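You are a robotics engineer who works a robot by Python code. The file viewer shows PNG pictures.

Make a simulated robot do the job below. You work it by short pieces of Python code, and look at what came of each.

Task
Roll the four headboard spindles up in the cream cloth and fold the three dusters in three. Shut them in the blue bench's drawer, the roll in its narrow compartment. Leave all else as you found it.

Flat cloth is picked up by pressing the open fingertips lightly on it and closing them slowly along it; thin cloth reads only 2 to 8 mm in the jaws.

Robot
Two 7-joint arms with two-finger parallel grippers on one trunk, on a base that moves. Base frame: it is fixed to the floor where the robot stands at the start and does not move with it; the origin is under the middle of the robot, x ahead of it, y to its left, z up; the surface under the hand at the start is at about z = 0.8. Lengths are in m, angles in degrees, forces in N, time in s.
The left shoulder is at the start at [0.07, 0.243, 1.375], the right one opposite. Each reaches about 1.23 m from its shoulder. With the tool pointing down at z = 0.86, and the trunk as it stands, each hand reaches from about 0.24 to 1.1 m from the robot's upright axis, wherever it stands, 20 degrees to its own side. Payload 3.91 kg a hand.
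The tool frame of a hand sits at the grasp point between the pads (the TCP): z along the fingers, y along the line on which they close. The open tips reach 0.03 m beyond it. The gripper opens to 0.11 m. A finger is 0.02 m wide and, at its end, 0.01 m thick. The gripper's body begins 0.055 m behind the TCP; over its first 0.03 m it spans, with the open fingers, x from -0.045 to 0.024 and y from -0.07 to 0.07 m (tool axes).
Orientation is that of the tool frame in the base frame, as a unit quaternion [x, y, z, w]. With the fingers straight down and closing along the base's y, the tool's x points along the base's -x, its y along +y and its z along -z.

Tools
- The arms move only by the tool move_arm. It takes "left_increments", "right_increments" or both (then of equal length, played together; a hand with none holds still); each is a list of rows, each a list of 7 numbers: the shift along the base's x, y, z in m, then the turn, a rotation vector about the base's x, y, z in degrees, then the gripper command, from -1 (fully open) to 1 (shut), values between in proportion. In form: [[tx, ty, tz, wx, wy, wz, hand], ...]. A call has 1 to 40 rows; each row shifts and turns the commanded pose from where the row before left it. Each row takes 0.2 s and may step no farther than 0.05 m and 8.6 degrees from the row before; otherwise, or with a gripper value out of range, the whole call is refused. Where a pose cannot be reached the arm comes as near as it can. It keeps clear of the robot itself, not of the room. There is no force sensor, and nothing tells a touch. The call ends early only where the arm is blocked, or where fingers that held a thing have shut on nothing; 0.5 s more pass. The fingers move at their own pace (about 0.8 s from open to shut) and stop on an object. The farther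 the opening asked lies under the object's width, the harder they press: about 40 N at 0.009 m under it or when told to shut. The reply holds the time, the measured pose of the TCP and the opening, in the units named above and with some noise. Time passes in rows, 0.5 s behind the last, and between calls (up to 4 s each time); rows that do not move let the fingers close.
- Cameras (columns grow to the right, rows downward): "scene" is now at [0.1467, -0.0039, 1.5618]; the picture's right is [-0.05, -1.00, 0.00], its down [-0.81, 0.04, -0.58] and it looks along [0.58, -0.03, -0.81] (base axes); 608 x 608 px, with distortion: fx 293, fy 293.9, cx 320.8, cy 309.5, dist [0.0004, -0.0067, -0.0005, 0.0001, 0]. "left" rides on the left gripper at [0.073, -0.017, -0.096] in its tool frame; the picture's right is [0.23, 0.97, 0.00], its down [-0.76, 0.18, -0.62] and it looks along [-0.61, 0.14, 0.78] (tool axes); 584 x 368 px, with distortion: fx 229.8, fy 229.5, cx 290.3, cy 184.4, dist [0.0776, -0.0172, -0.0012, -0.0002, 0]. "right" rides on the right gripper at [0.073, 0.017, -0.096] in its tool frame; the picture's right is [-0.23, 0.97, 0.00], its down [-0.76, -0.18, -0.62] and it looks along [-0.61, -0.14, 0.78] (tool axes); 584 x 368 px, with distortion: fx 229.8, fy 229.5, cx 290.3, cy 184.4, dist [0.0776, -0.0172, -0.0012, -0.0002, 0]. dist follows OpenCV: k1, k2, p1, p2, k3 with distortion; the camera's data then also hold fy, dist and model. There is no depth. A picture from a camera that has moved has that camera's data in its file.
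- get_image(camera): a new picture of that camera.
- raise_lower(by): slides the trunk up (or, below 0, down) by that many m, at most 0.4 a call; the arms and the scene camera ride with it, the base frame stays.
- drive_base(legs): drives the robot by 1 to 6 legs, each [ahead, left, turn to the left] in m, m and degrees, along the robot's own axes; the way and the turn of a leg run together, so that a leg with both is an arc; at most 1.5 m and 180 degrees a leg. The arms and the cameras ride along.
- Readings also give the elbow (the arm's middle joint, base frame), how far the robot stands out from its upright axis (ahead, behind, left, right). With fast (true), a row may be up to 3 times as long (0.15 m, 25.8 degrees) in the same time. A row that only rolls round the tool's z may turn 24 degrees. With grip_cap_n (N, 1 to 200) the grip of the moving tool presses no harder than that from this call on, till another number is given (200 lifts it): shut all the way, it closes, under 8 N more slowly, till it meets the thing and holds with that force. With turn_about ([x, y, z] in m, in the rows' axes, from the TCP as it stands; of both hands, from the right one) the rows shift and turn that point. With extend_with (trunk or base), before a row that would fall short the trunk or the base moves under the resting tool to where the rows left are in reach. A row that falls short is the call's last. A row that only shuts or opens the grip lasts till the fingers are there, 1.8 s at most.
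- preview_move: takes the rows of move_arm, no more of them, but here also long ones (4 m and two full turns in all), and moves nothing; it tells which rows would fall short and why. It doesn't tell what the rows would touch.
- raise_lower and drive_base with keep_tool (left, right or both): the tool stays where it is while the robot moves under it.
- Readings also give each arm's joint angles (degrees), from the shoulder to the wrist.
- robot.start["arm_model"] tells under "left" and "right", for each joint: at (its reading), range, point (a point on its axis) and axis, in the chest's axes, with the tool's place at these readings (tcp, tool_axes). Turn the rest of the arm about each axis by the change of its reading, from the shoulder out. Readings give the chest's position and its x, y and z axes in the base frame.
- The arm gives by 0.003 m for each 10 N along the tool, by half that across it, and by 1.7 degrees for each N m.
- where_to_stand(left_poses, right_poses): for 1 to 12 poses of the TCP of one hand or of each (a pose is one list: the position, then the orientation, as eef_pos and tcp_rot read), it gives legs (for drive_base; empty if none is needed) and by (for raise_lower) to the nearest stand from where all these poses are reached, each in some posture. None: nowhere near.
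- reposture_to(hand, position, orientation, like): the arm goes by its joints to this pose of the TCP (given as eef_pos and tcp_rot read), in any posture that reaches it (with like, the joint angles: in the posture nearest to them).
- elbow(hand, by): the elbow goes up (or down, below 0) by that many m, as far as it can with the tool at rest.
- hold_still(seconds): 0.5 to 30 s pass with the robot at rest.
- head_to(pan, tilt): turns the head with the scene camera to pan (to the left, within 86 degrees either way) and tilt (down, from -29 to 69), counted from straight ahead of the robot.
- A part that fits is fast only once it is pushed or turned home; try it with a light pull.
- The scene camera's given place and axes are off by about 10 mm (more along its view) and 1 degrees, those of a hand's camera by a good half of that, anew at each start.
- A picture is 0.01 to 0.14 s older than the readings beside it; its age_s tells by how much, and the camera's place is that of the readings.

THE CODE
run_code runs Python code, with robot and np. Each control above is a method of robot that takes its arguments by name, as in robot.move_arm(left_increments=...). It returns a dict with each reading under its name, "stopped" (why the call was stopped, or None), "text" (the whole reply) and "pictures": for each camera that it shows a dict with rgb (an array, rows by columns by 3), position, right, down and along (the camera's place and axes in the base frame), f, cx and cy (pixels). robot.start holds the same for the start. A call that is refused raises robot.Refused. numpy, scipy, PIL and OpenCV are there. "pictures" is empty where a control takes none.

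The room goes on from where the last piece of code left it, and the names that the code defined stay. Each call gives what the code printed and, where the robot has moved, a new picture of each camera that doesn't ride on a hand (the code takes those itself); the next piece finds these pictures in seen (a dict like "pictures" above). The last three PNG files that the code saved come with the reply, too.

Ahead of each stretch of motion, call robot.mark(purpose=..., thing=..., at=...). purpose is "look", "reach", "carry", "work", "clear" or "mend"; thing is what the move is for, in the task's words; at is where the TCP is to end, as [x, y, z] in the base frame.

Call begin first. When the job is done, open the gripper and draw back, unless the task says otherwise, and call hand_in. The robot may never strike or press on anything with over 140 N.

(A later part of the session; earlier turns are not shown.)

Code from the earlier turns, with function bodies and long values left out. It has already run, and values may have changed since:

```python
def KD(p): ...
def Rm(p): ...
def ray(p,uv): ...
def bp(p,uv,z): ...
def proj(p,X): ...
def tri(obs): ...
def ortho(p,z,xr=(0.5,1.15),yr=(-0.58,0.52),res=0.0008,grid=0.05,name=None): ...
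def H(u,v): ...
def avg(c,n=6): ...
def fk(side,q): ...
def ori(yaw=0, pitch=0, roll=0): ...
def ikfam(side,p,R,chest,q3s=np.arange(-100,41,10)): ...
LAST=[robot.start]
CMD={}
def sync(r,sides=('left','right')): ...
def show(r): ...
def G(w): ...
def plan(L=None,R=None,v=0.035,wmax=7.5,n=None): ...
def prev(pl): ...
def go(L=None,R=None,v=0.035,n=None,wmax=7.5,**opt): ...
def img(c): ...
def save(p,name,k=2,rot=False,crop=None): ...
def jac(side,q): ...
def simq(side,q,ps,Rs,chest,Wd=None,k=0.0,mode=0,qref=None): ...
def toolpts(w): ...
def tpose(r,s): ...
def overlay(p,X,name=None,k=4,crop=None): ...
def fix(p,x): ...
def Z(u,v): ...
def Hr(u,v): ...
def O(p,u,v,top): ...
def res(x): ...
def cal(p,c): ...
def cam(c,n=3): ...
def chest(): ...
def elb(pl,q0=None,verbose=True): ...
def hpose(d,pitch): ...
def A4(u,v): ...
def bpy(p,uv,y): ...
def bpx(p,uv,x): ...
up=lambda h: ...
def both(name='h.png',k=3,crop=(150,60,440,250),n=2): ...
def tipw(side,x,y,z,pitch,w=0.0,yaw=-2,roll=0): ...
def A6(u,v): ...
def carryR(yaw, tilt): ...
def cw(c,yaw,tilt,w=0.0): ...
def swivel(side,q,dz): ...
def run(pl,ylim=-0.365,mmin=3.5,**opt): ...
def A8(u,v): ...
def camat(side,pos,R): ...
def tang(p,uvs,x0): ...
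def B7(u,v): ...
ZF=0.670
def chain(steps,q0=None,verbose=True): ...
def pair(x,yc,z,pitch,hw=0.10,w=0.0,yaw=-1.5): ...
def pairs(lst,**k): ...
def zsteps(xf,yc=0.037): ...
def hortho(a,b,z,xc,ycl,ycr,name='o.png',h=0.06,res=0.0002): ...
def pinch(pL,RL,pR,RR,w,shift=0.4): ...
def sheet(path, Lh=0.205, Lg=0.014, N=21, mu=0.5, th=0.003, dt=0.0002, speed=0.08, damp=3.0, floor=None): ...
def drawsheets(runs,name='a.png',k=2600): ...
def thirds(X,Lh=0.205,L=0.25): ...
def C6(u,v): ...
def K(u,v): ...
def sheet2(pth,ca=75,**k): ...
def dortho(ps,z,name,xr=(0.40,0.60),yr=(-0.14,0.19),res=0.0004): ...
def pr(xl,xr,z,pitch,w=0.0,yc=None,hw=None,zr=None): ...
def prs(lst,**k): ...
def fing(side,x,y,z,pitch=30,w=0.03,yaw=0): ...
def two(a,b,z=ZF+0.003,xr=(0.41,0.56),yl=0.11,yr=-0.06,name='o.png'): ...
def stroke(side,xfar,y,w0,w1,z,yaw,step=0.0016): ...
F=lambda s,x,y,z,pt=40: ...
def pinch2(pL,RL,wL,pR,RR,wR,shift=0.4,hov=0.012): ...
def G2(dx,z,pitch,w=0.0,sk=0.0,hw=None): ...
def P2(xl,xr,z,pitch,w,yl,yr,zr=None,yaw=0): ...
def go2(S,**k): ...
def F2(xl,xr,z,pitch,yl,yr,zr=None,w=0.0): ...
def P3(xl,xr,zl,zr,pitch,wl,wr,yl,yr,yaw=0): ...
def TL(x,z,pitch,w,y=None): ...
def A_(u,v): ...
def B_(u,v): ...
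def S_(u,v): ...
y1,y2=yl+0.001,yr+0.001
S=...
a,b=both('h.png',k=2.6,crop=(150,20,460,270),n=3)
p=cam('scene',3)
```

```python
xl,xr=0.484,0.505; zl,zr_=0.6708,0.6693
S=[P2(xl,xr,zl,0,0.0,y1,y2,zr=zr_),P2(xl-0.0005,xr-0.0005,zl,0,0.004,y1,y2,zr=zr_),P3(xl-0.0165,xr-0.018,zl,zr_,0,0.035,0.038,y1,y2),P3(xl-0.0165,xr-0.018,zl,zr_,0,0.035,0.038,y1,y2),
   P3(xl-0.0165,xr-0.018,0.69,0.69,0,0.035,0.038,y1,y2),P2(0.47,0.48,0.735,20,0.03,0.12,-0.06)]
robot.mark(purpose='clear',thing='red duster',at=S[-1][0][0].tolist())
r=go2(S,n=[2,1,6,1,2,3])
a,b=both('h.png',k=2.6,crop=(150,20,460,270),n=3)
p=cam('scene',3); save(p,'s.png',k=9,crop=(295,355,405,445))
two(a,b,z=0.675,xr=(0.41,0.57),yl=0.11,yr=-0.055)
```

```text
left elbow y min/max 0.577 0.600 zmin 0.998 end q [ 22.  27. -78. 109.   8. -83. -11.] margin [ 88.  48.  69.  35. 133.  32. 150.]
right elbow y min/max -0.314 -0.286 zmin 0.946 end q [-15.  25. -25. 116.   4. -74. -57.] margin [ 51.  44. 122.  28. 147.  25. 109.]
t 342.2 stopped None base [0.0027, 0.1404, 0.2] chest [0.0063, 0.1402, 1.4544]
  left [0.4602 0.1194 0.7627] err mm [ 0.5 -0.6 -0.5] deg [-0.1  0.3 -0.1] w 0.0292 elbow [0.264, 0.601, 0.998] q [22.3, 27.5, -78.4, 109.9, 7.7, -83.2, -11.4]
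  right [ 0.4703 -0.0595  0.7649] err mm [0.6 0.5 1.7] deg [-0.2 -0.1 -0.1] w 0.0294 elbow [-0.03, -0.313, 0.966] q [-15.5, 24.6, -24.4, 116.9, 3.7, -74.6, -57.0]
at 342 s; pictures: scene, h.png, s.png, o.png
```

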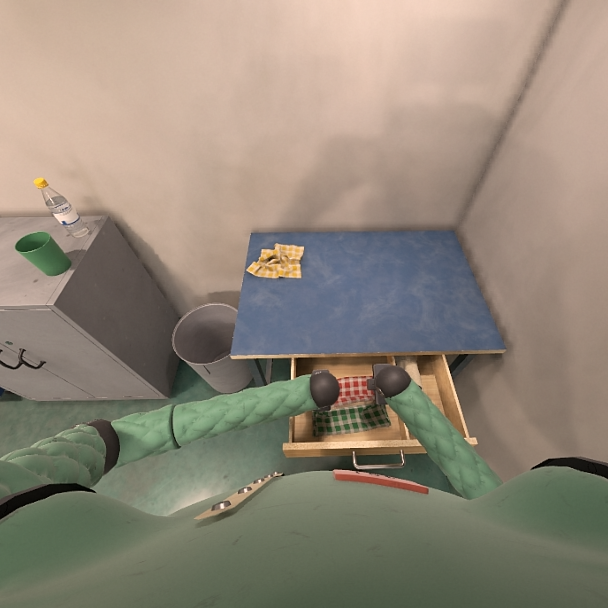

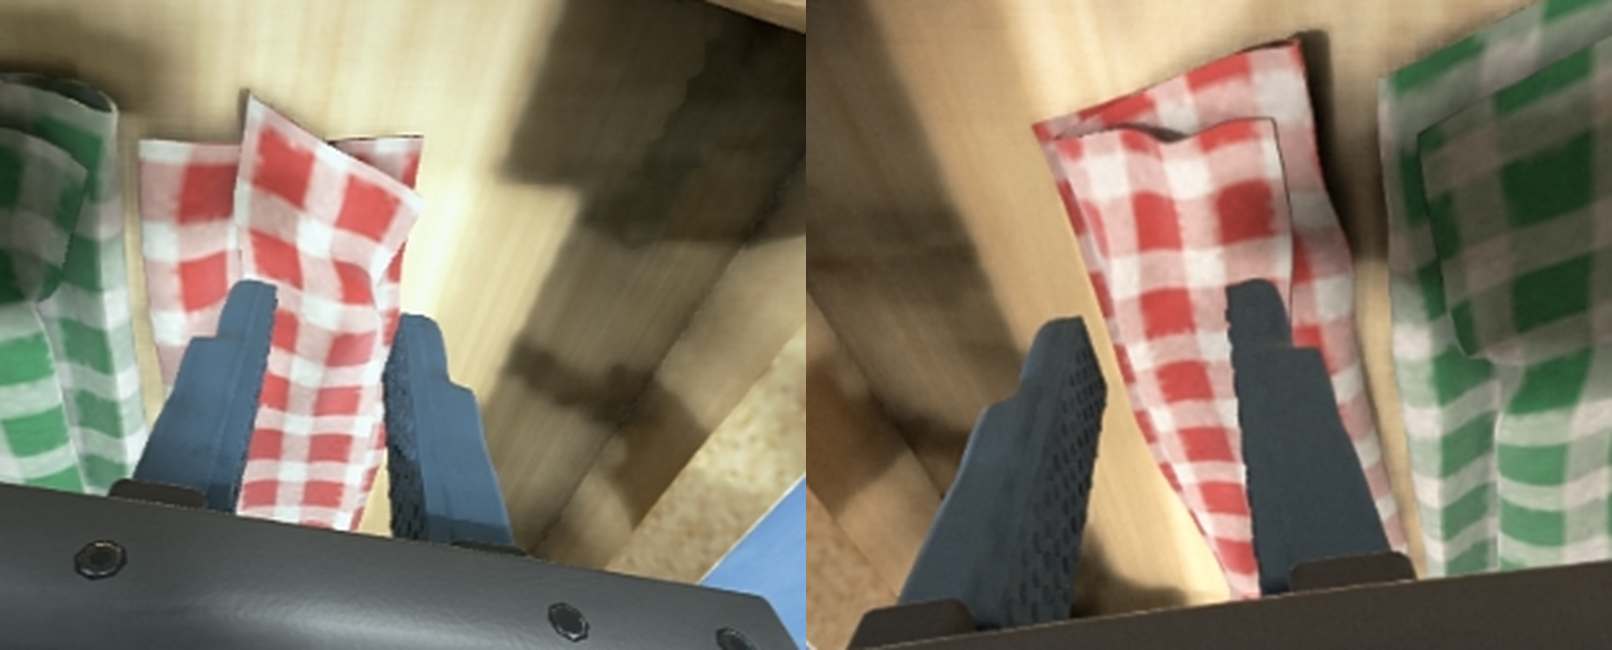

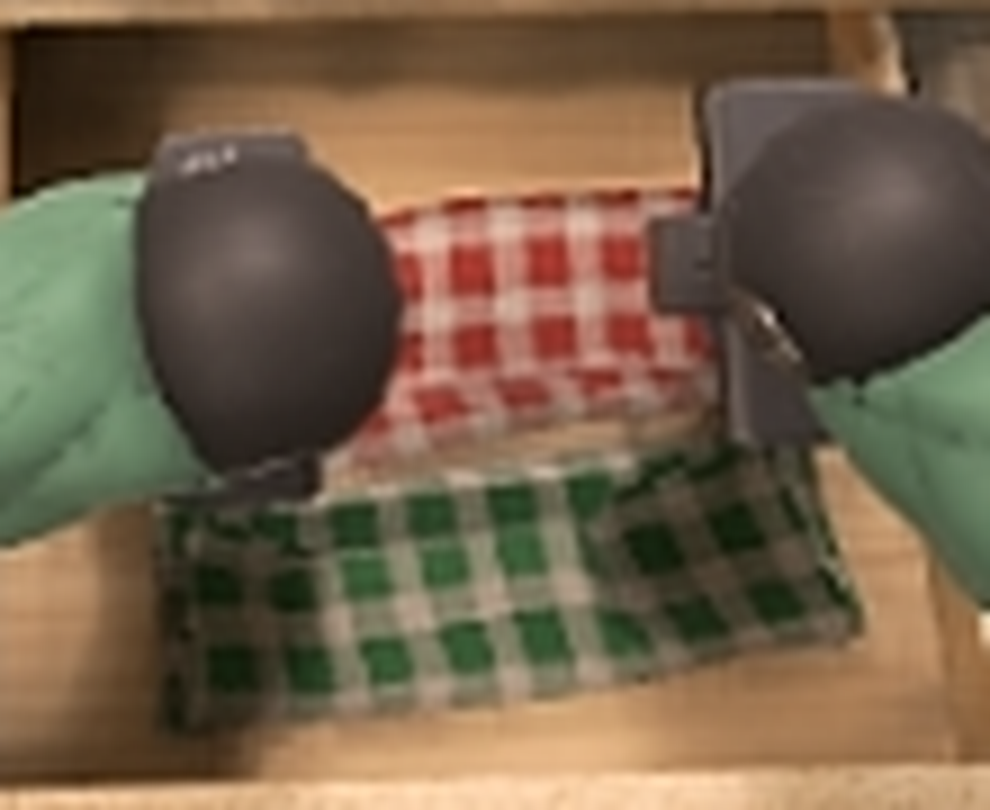

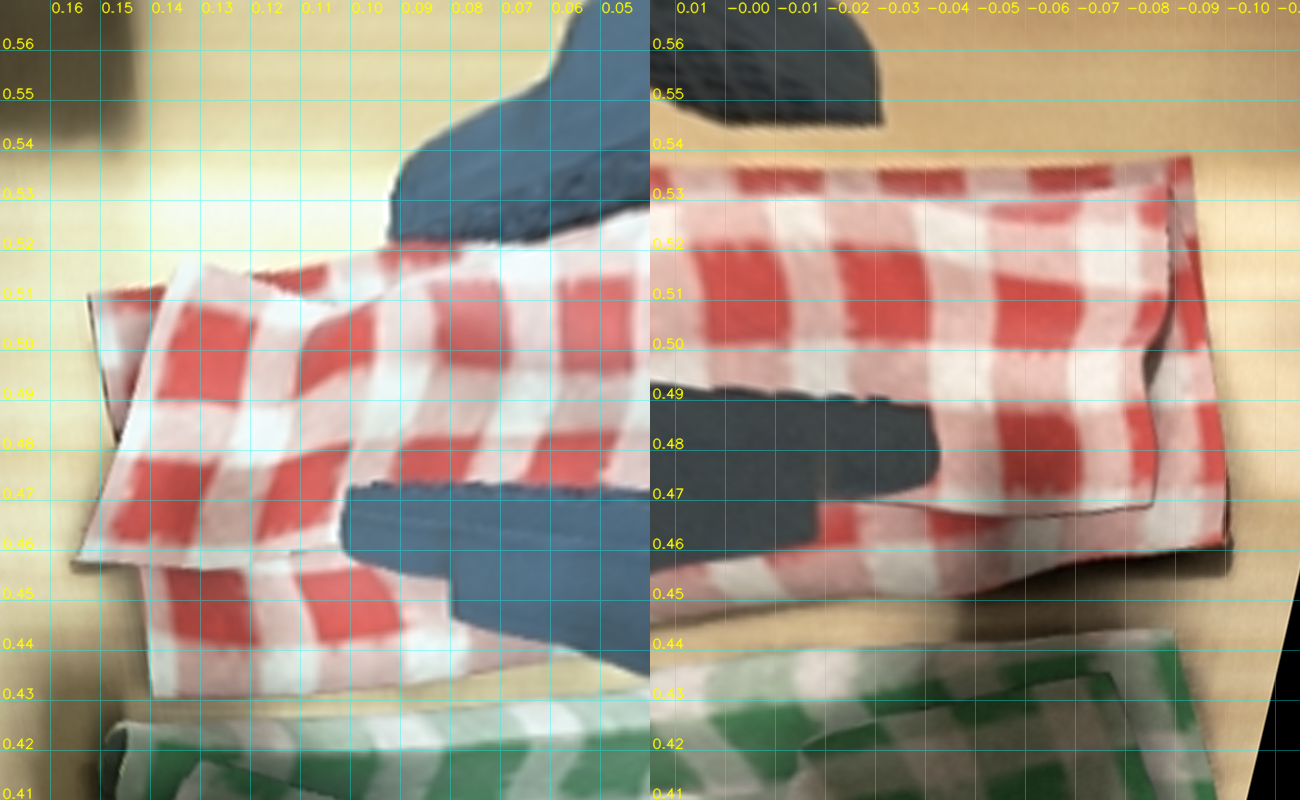

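```python
rl,rr=0.118,-0.058
S=[F2(0.464,0.478,0.690,24,rl,rr,w=0.006),F2(0.464,0.478,0.6706,25,rl,rr,zr=0.6691,w=0.006),F2(0.515,0.520,0.6706,35,rl,rr,zr=0.6691,w=0.006)]
robot.mark(purpose='carry',thing='red duster',at=[0.55,0.118,0.70])
r=go2(S,n=[3,2,5])
a,b=both('h.png',k=2.6,crop=(150,20,460,270),n=3)
p=cam('scene',3); save(p,'s.png',k=9,crop=(295,355,405,445))
```

```text
left elbow y min/max 0.580 0.596 zmin 0.988 end q [ 22.  25. -81.  99.  -9. -72.  -5.] margin [ 86.  48.  66.  37. 155.  34. 161.]
right elbow y min/max -0.308 -0.285 zmin 0.954 end q [-15.  21. -25. 105.  -8. -53. -54.] margin [ 50.  44. 121.  30. 156.  43. 115.]
t 344.6 stopped None base [0.0027, 0.1404, 0.2] chest [0.0052, 0.1406, 1.455]
  left [0.5058 0.1172 0.7038] err mm [-1.  -0.8  2.3] deg [ 0.   0.4 -0. ] w 0.0067 elbow [0.259, 0.583, 0.988] q [21.5, 25.4, -80.9, 99.8, -9.7, -73.0, -5.6]
  right [ 0.5123 -0.0567  0.7032] err mm [0.5 1.3 3.2] deg [-0.2  0.1  0. ] w 0.0054 elbow [-0.033, -0.287, 0.957] q [-15.6, 21.7, -24.8, 106.7, -8.3, -53.4, -53.2]
at 347 s; pictures: scene, h.png, s.png
```

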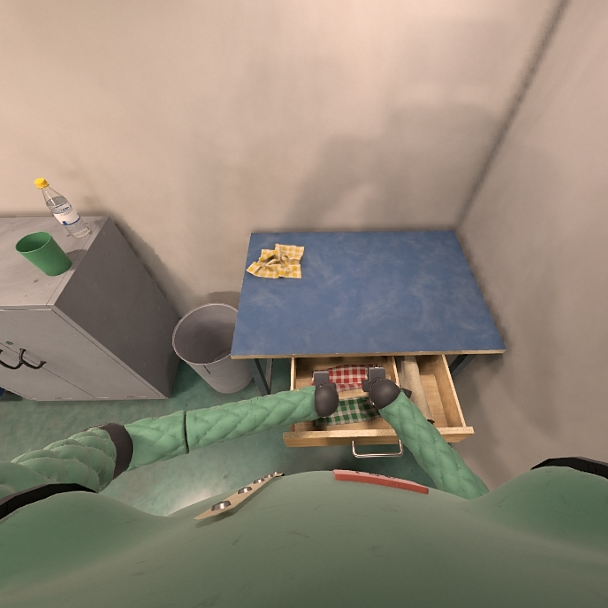

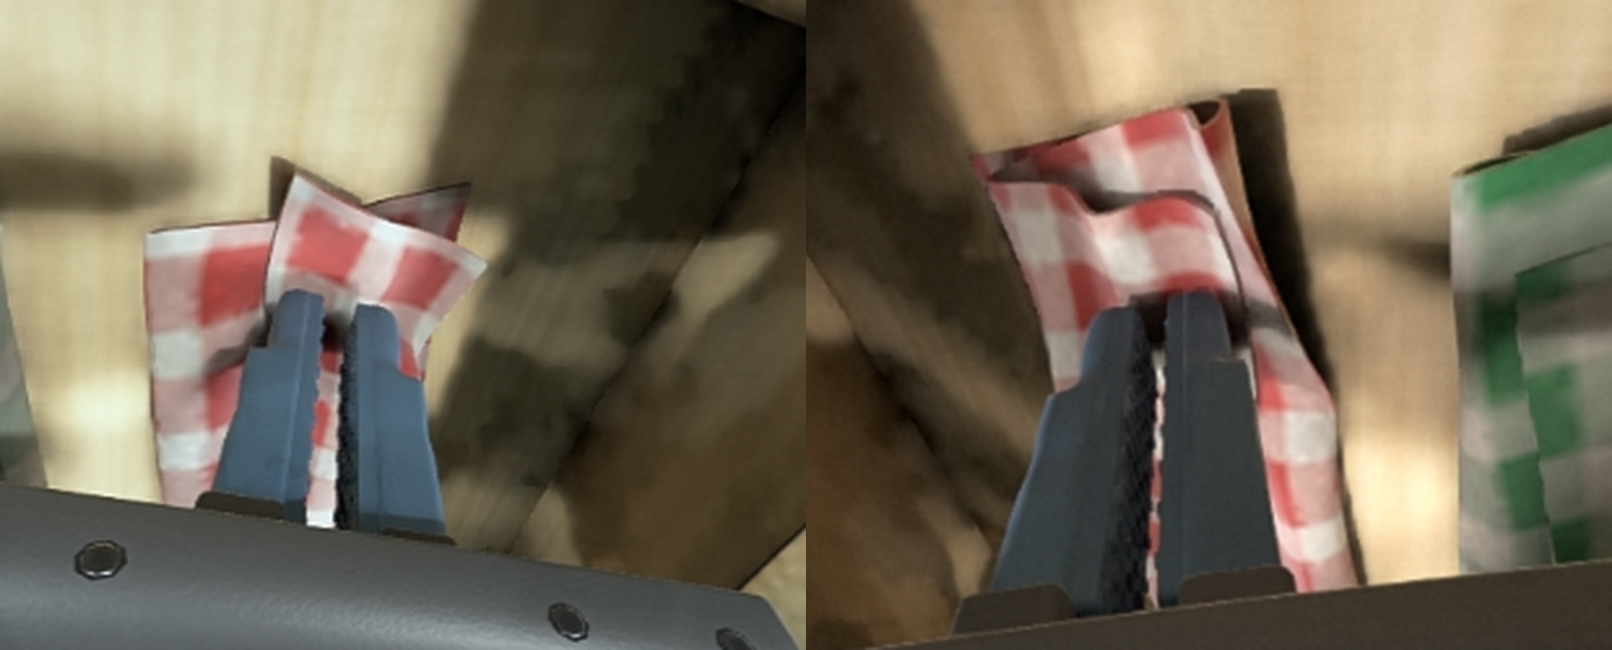

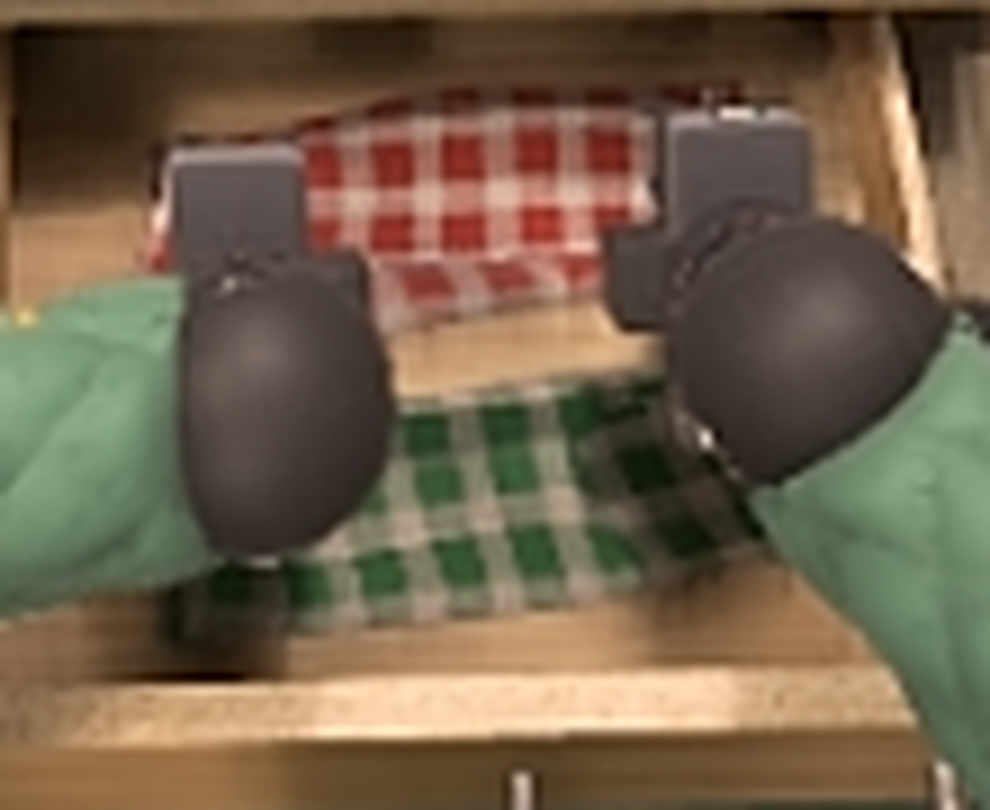

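```python
s=cam('scene',4); save(s,'s.png',2)
a,b=both('h.png',k=1.7,crop=(0,0,584,368))
ortho(s,ZF+0.003,xr=(0.25,0.65),yr=(-0.35,0.3),res=0.0005,grid=0.05,name='o.png')
print(LAST[0]['text'])
```

```text
t: 344.6
left_eef_pos: [0.5058, 0.1172, 0.7038]
left_tcp_rot: [0.675, 0.675, 0.21, 0.21]
left_width: 0.0067
left_joint angles: [21.5, 25.4, -80.9, 99.8, -9.7, -73.0, -5.6]
left_elbow: [0.259, 0.583, 0.988]
right_eef_pos: [0.5123, -0.0567, 0.7032]
right_tcp_rot: [0.675, -0.674, 0.213, -0.211]
right_width: 0.0054
right_joint angles: [-15.6, 21.7, -24.8, 106.7, -8.3, -53.4, -53.2]
right_elbow: [-0.033, -0.287, 0.957]
left joints allow a turn about the tool's z of: [220.0, -160.0]
right joints allow a turn about the tool's z of: [70.0, -220.0]
trunk travel left (down, up): [-0.9, 0.04]
robot x, y, heading: [0.0027, 0.1404, 0.2]
stands out: [0.54, 0.27, 0.52, 0.52]
chest position: [0.0052, 0.1406, 1.455]
chest axes: [[1.0, 0.0017, -0.0035], [-0.0017, 1.0, 0.0004], [0.0035, -0.0004, 1.0]]
head pan, tilt: [-2.9, 54.0]
at 348 s; pictures: s.png, h.png, o.png
```

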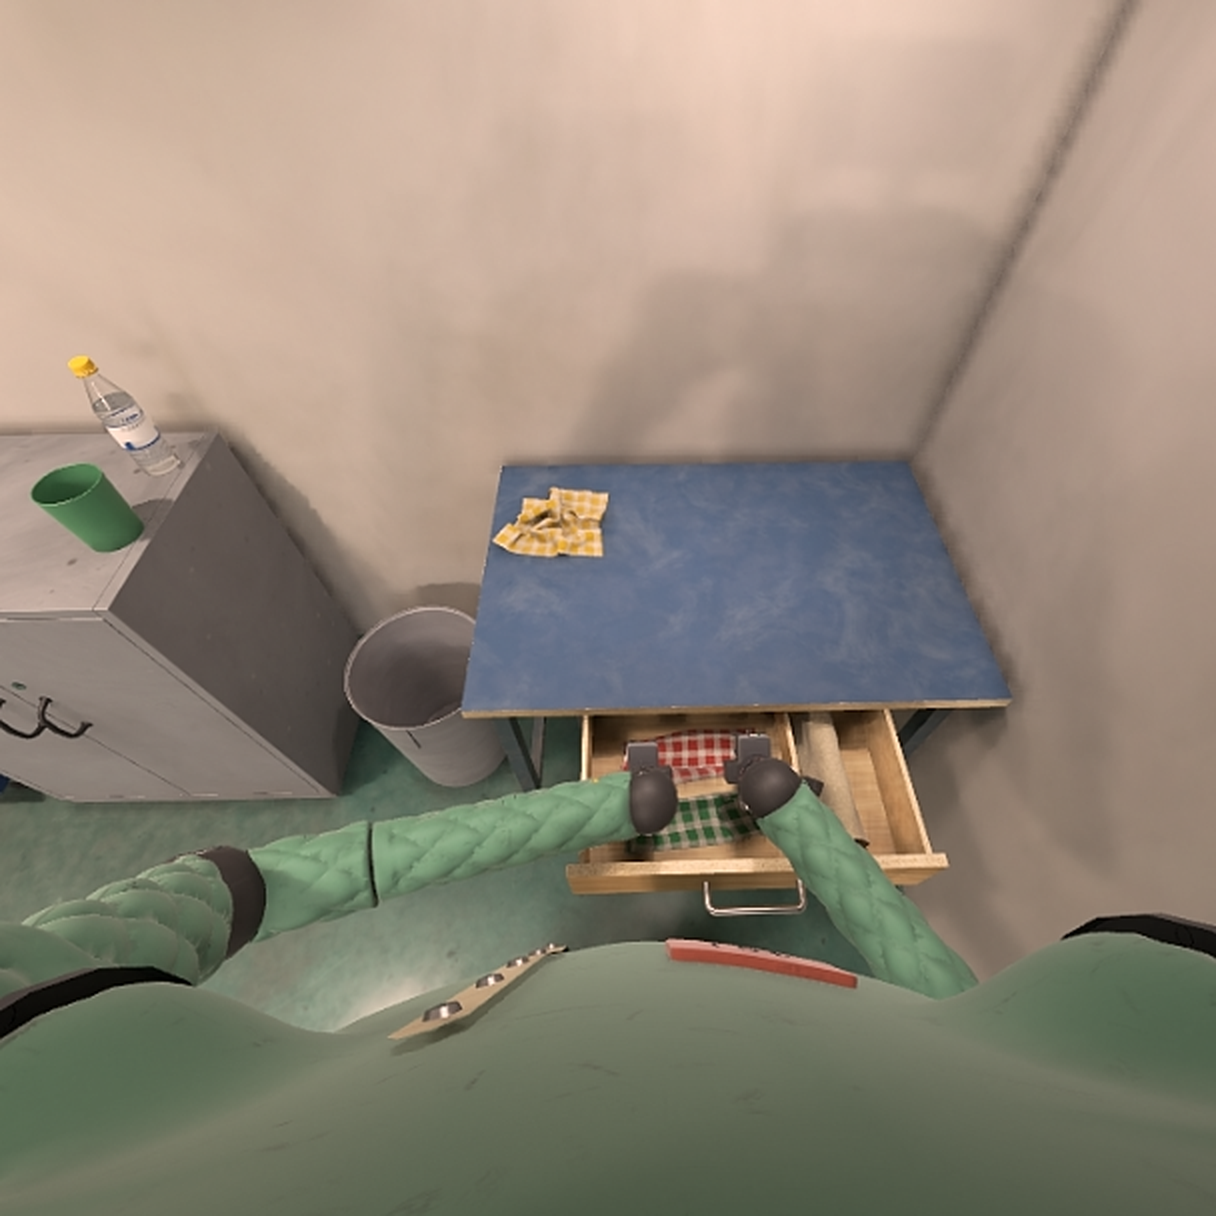

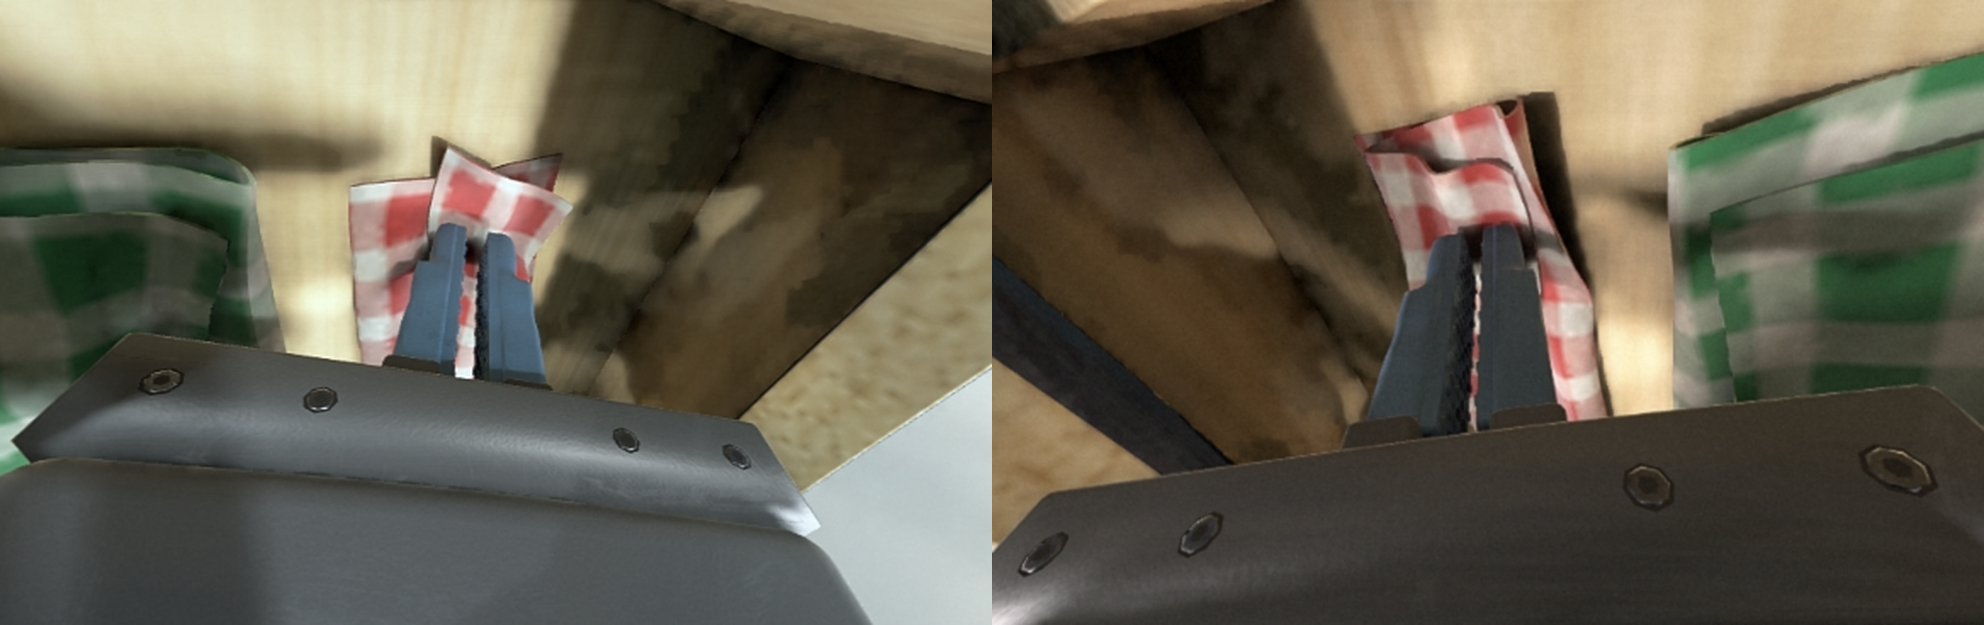

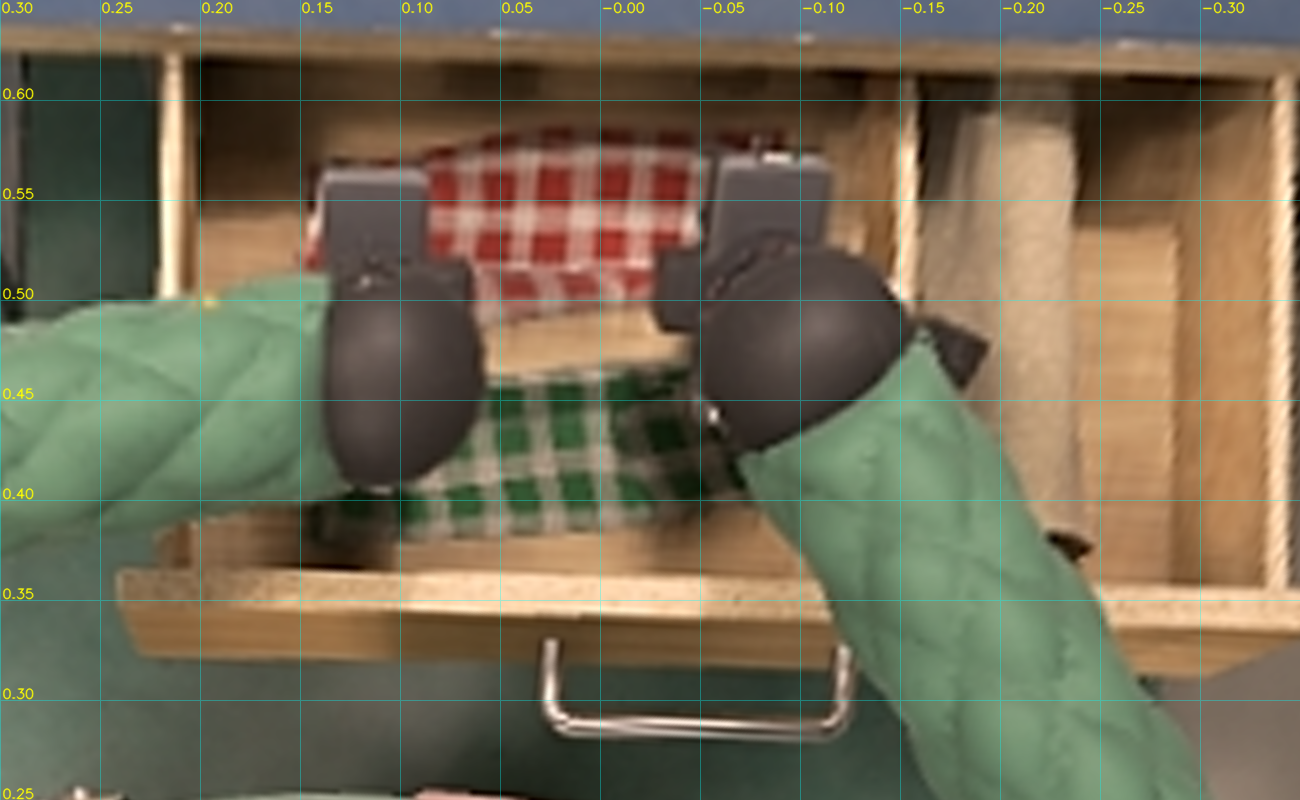

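```python
def handle_x(s):
    im=ortho(s,0.710,xr=(0.20,0.36),yr=(-0.09,0.0),res=0.0005,grid=0).astype(float).mean(2).mean(1)
    xs=np.arange(0.36,0.20,-0.0005)[:len(im)]
    from scipy.ndimage import gaussian_filter1d as gf
    d=gf(im,2)-gf(im,14)
    return xs,d
xs,d=handle_x(s)
from scipy.signal import find_peaks
i,_=find_peaks(d,height=5); print([(round(xs[k],4),round(d[k],1)) for k in i])
robot.mark(purpose='mend',thing='drawer',at=[0.48,0.03,0.704])
r=go2([F2(0.490,0.495,0.6700,35,0.118,-0.058,zr=0.6683,w=0.006)],n=[5])
for sd in('left','right'): print(sd,r[sd+'_eef_pos'],np.round(np.array(r[sd+'_eef_pos'])-CMD[sd][0],4))
s=cam('scene',3); xs,d=handle_x(s); i,_=find_peaks(d,height=5); print([(round(xs[k],4),round(d[k],1)) for k in i])
a,b=both('h.png',k=1.7,crop=(0,0,584,368))
ortho(s,ZF+0.003,xr=(0.25,0.65),yr=(-0.35,0.3),res=0.0005,grid=0.05,name='o.png')
```

```text
[(np.float64(0.349), np.float64(25.0)), (np.float64(0.337), np.float64(36.5)), (np.float64(0.3125), np.float64(13.8)), (np.float64(0.283), np.float64(73.3)), (np.float64(0.278), np.float64(27.4)), (np.float64(0.228), np.float64(10.9)), (np.float64(0.219), np.float64(10.2))]
left elbow y min/max 0.581 0.584 zmin 0.987 end q [ 20.  26. -82. 100. -11. -73.  -5.] margin [ 86.  48.  65.  44. 153.  42. 167.]
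right elbow y min/max -0.289 -0.287 zmin 0.956 end q [-17.  22. -25. 107.  -9. -52. -53.] margin [ 49.  45. 122.  37. 155.  62. 119.]
t 348.9 stopped None base [0.0028, 0.1404, 0.2] chest [0.0044, 0.1406, 1.4548]
  left [0.4826 0.1173 0.7035] err mm [ 0.8 -0.7  2.6] deg [ 0.1  0.  -0.1] w 0.0062 elbow [0.25, 0.587, 0.986] q [20.5, 25.8, -82.1, 101.3, -11.6, -74.1, -4.1]
  right [ 0.4875 -0.0566  0.7031] err mm [0.7 1.4 3.9] deg [-0.2 -0.2 -0. ] w 0.0051 elbow [-0.055, -0.29, 0.963] q [-18.1, 22.0, -24.7, 108.3, -9.9, -52.7, -52.2]
left [0.4826, 0.1173, 0.7035] [ 0.0008 -0.0007  0.0026]
right [0.4875, -0.0566, 0.7031] [0.0007 0.0014 0.0039]
[(np.float64(0.34), np.float64(31.0)), (np.float64(0.3265), np.float64(38.4)), (np.float64(0.3035), np.float64(12.9)), (np.float64(0.2725), np.float64(41.5)), (np.float64(0.228), np.float64(11.1)), (np.float64(0.219), np.float64(10.5))]
at 349 s; pictures: scene, h.png, o.png
```

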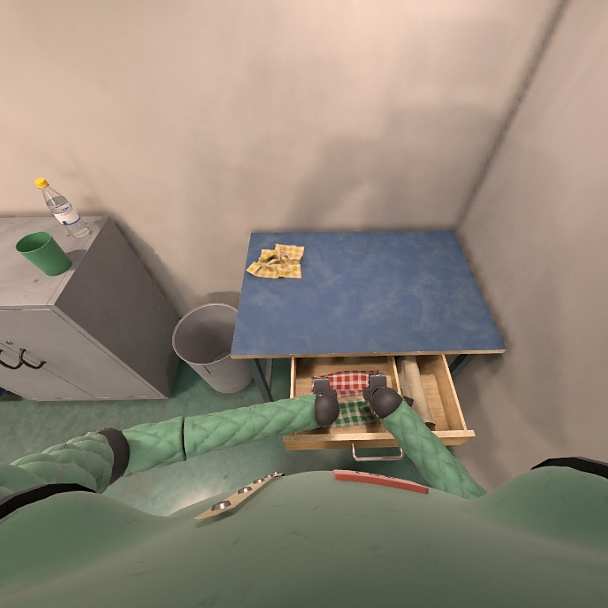

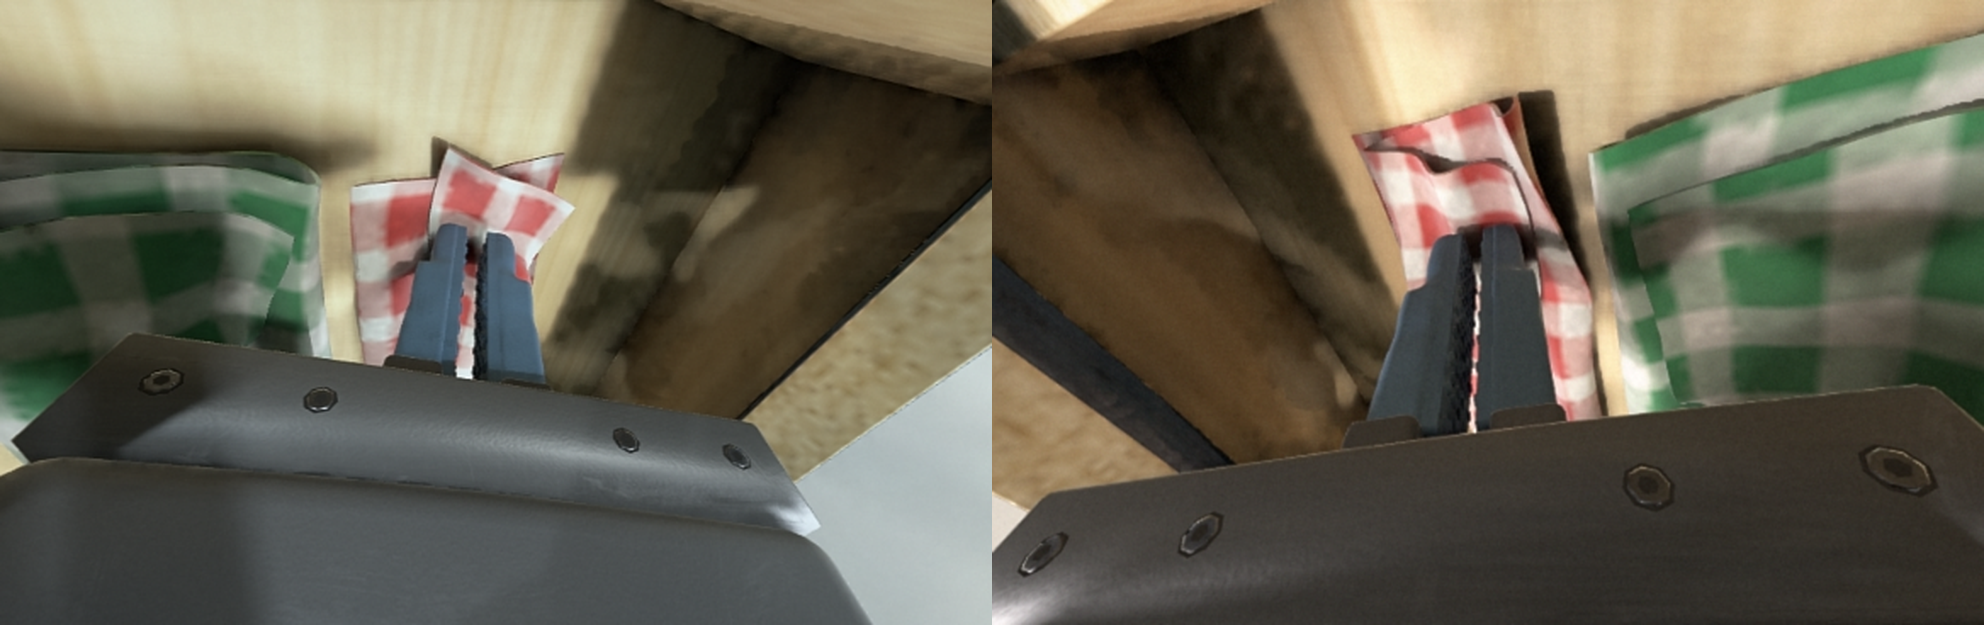

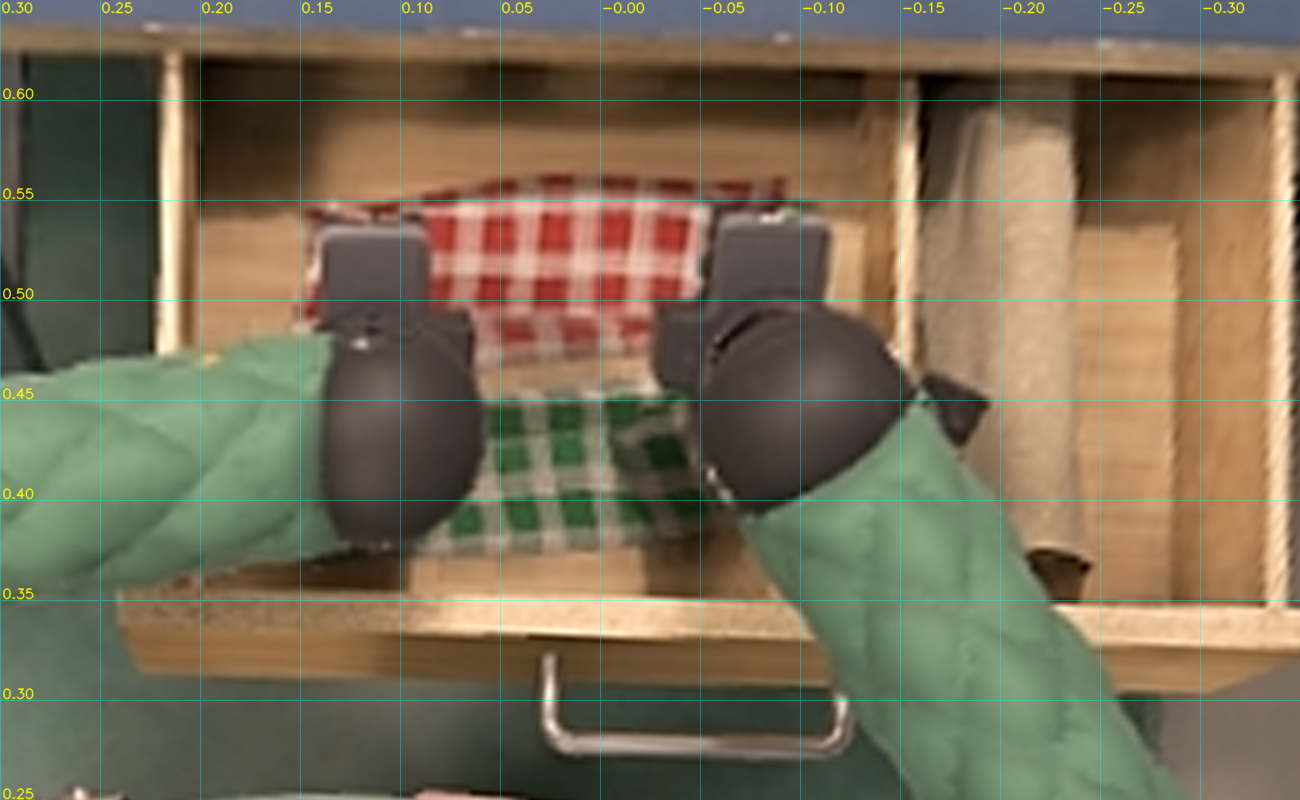

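```python
def hx():
    s=cam('scene',3); xs,d=handle_x(s); m=(xs>0.232)&(xs<0.295); return xs[m][d[m].argmax()],s
h0=0.2725
r=go2([F2(0.490,0.495,0.6682,35,0.118,-0.058,zr=0.6662,w=0.006),F2(0.480,0.485,0.6682,35,0.118,-0.058,zr=0.6662,w=0.006)],n=[1,5])
h1,s=hx(); print('handle',h1)
if h0-h1>0.006:
    r=go2([F2(0.462,0.467,0.6682,35,0.118,-0.058,zr=0.6662,w=0.006)],n=[8])
    h1,s=hx(); print('handle',h1)
a,b=both('h.png',k=1.7,crop=(0,0,584,368))
ortho(s,ZF+0.003,xr=(0.22,0.62),yr=(-0.35,0.3),res=0.0005,grid=0.05,name='o.png')
```

```text
left elbow y min/max 0.584 0.585 zmin 0.987 end q [ 20.  26. -82. 100. -12. -73.  -4.] margin [ 86.  49.  65.  44. 152.  42. 168.]
right elbow y min/max -0.290 -0.289 zmin 0.960 end q [-18.  22. -25. 107.  -9. -52. -52.] margin [ 48.  45. 122.  37. 155.  63. 120.]
t 350.3 stopped None base [0.0028, 0.1404, 0.2] chest [0.0038, 0.1409, 1.4547]
  left [0.4725 0.1173 0.7034] err mm [ 0.7 -0.7  4.3] deg [ 0.1 -0.2  0. ] w 0.0059 elbow [0.245, 0.588, 0.985] q [19.9, 26.0, -82.3, 101.8, -12.4, -74.5, -3.8]
  right [ 0.4775 -0.0564  0.7029] err mm [0.7 1.6 5.8] deg [-0.3 -0.3  0. ] w 0.0049 elbow [-0.064, -0.291, 0.966] q [-19.1, 22.1, -24.6, 108.8, -10.6, -52.3, -51.8]
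handle 0.2644999999999999
left elbow y min/max 0.586 0.588 zmin 0.984 end q [ 19.  26. -83. 102. -13. -74.  -3.] margin [ 85.  49.  64.  42. 151.  41. 168.]
right elbow y min/max -0.292 -0.291 zmin 0.963 end q [-20.  22. -25. 108. -10. -52. -52.] margin [ 46.  45. 122.  36. 154.  63. 120.]
t 352.3 stopped None base [0.0028, 0.1404, 0.2] chest [0.0035, 0.141, 1.4548]
  left [0.4547 0.1174 0.7033] err mm [ 0.9 -0.6  4.2] deg [ 0.1 -0.1  0.1] w 0.0059 elbow [0.235, 0.59, 0.982] q [18.7, 26.2, -82.7, 102.8, -13.6, -75.3, -3.3]
  right [ 0.4599 -0.0562  0.7028] err mm [1.1 1.8 5.7] deg [-0.2 -0.4  0.1] w 0.0046 elbow [-0.078, -0.293, 0.971] q [-20.9, 22.4, -24.6, 109.9, -11.6, -51.7, -51.2]
handle 0.2469999999999999
at 352 s; pictures: scene, h.png, o.png
```

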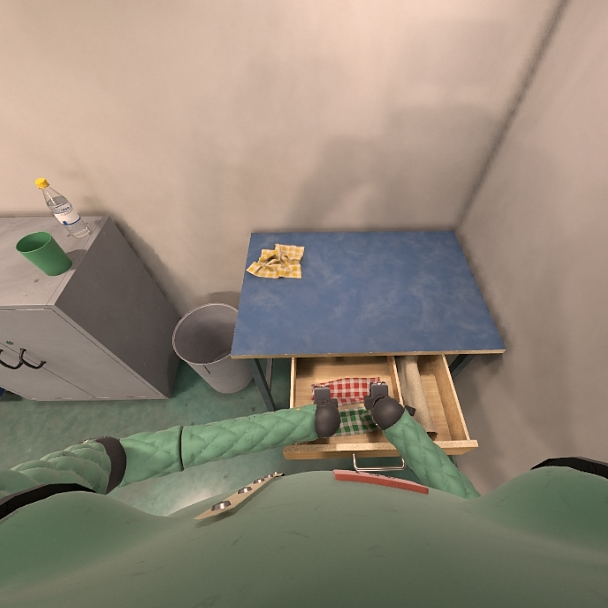

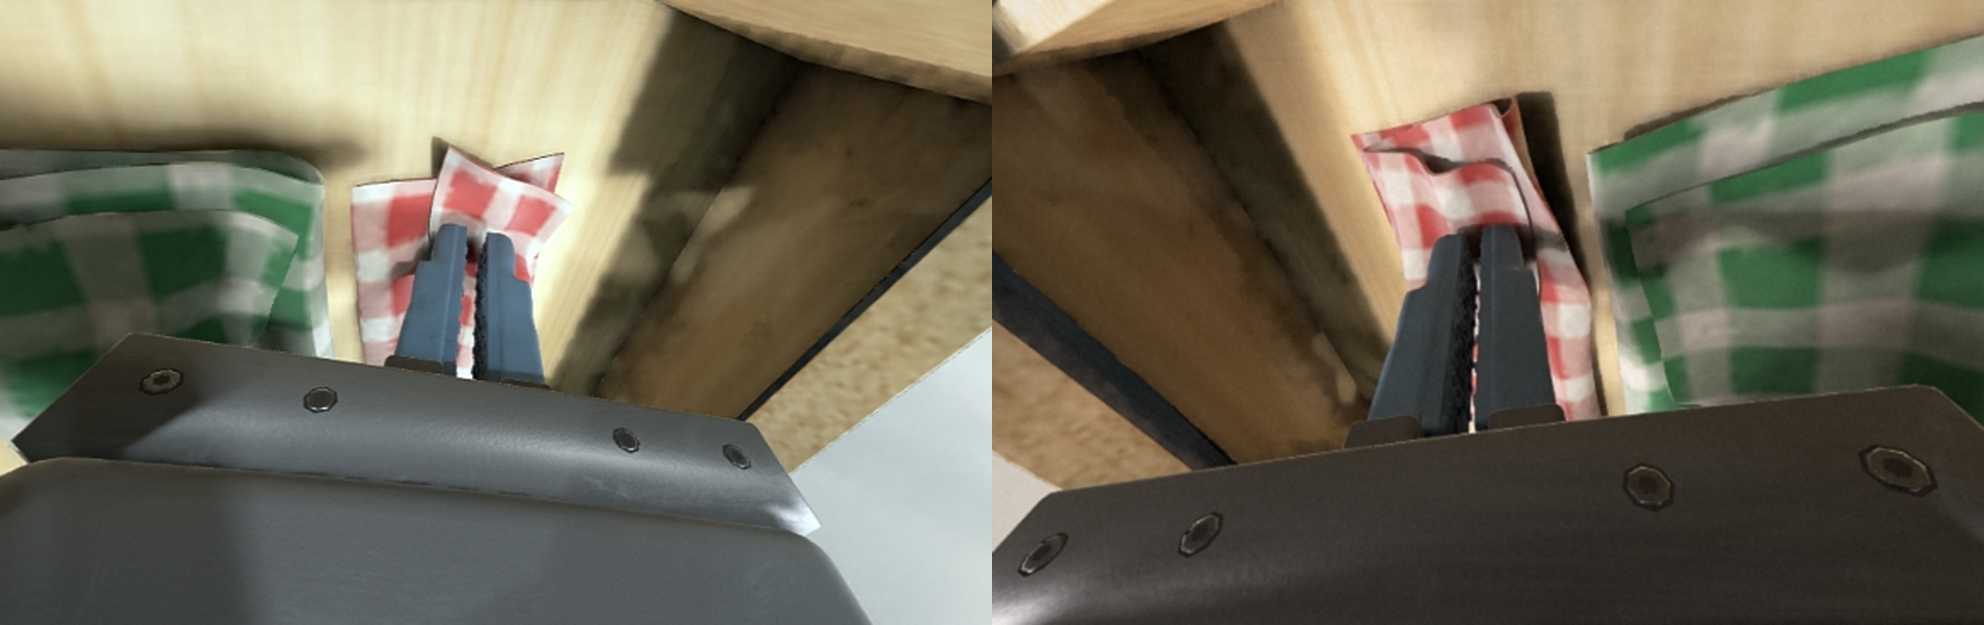

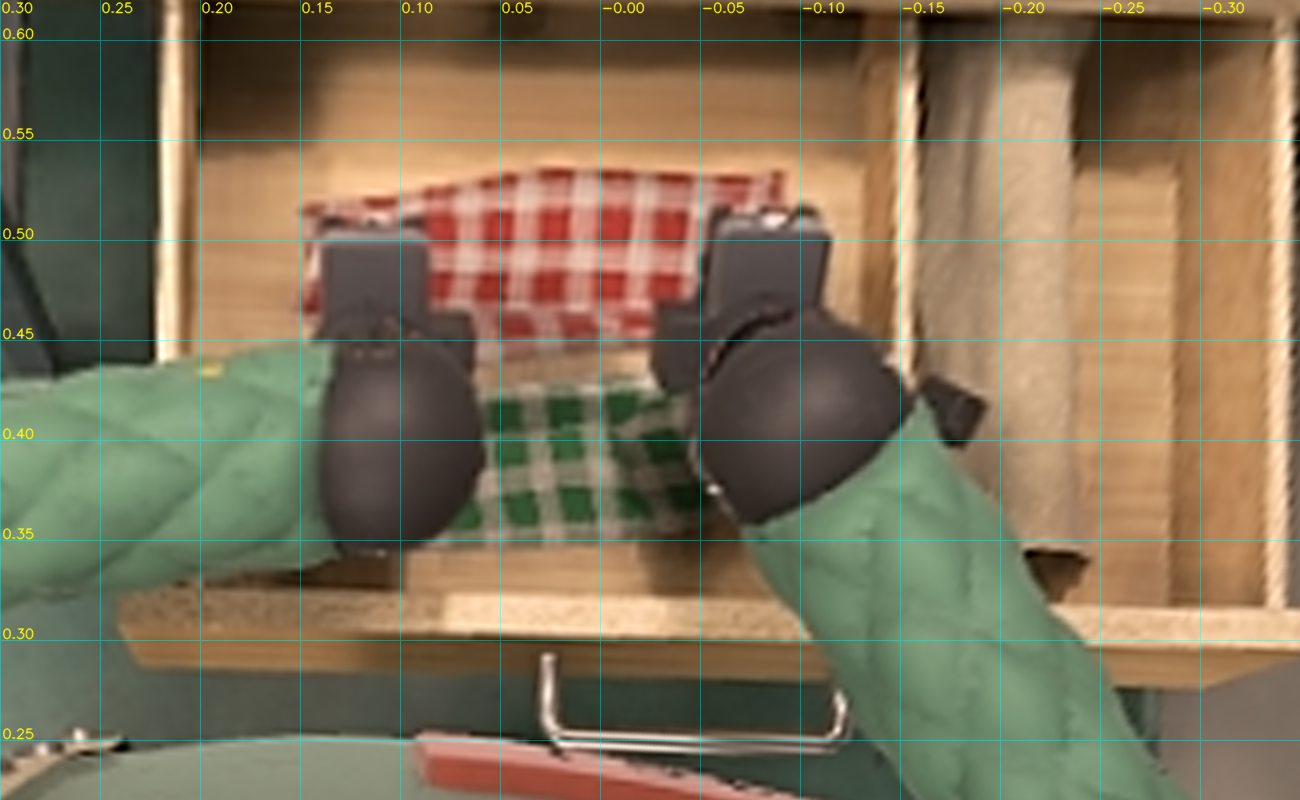

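```python
robot.mark(purpose='carry',thing='red duster',at=[0.545,0.03,0.704])
r=go2([F2(0.462,0.467,0.6718,35,0.118,-0.058,zr=0.6699,w=0.006),F2(0.502,0.507,0.6718,35,0.118,-0.058,zr=0.6699,w=0.006)],n=[2,6])
h1,s=hx(); print('handle',h1)
a,b=both('h.png',k=1.7,crop=(0,0,584,368))
ortho(s,ZF+0.003,xr=(0.22,0.62),yr=(-0.35,0.3),res=0.0005,grid=0.05,name='o.png')
```

```text
left elbow y min/max 0.582 0.589 zmin 0.984 end q [ 21.  25. -81.  99. -10. -73.  -5.] margin [ 85.  48.  64.  42. 151.  41. 167.]
right elbow y min/max -0.294 -0.289 zmin 0.958 end q [-16.  22. -25. 106.  -8. -53. -53.] margin [ 46.  45. 122.  35. 154.  62. 119.]
t 354.3 stopped None base [0.0027, 0.1404, 0.2] chest [0.006, 0.1403, 1.4547]
  left [0.4931 0.1175 0.704 ] err mm [-0.7 -0.5  1.3] deg [ 0.   0.4 -0. ] w 0.0067 elbow [0.256, 0.586, 0.988] q [21.1, 25.7, -81.7, 100.8, -10.5, -73.7, -4.7]
  right [ 0.4989 -0.0569  0.7036] err mm [0.1 1.1 2.8] deg [-0.3  0.2  0. ] w 0.0057 elbow [-0.045, -0.288, 0.96] q [-17.0, 21.9, -24.7, 107.7, -9.0, -53.3, -52.9]
handle 0.24649999999999989
at 354 s; pictures: scene, h.png, o.png
```

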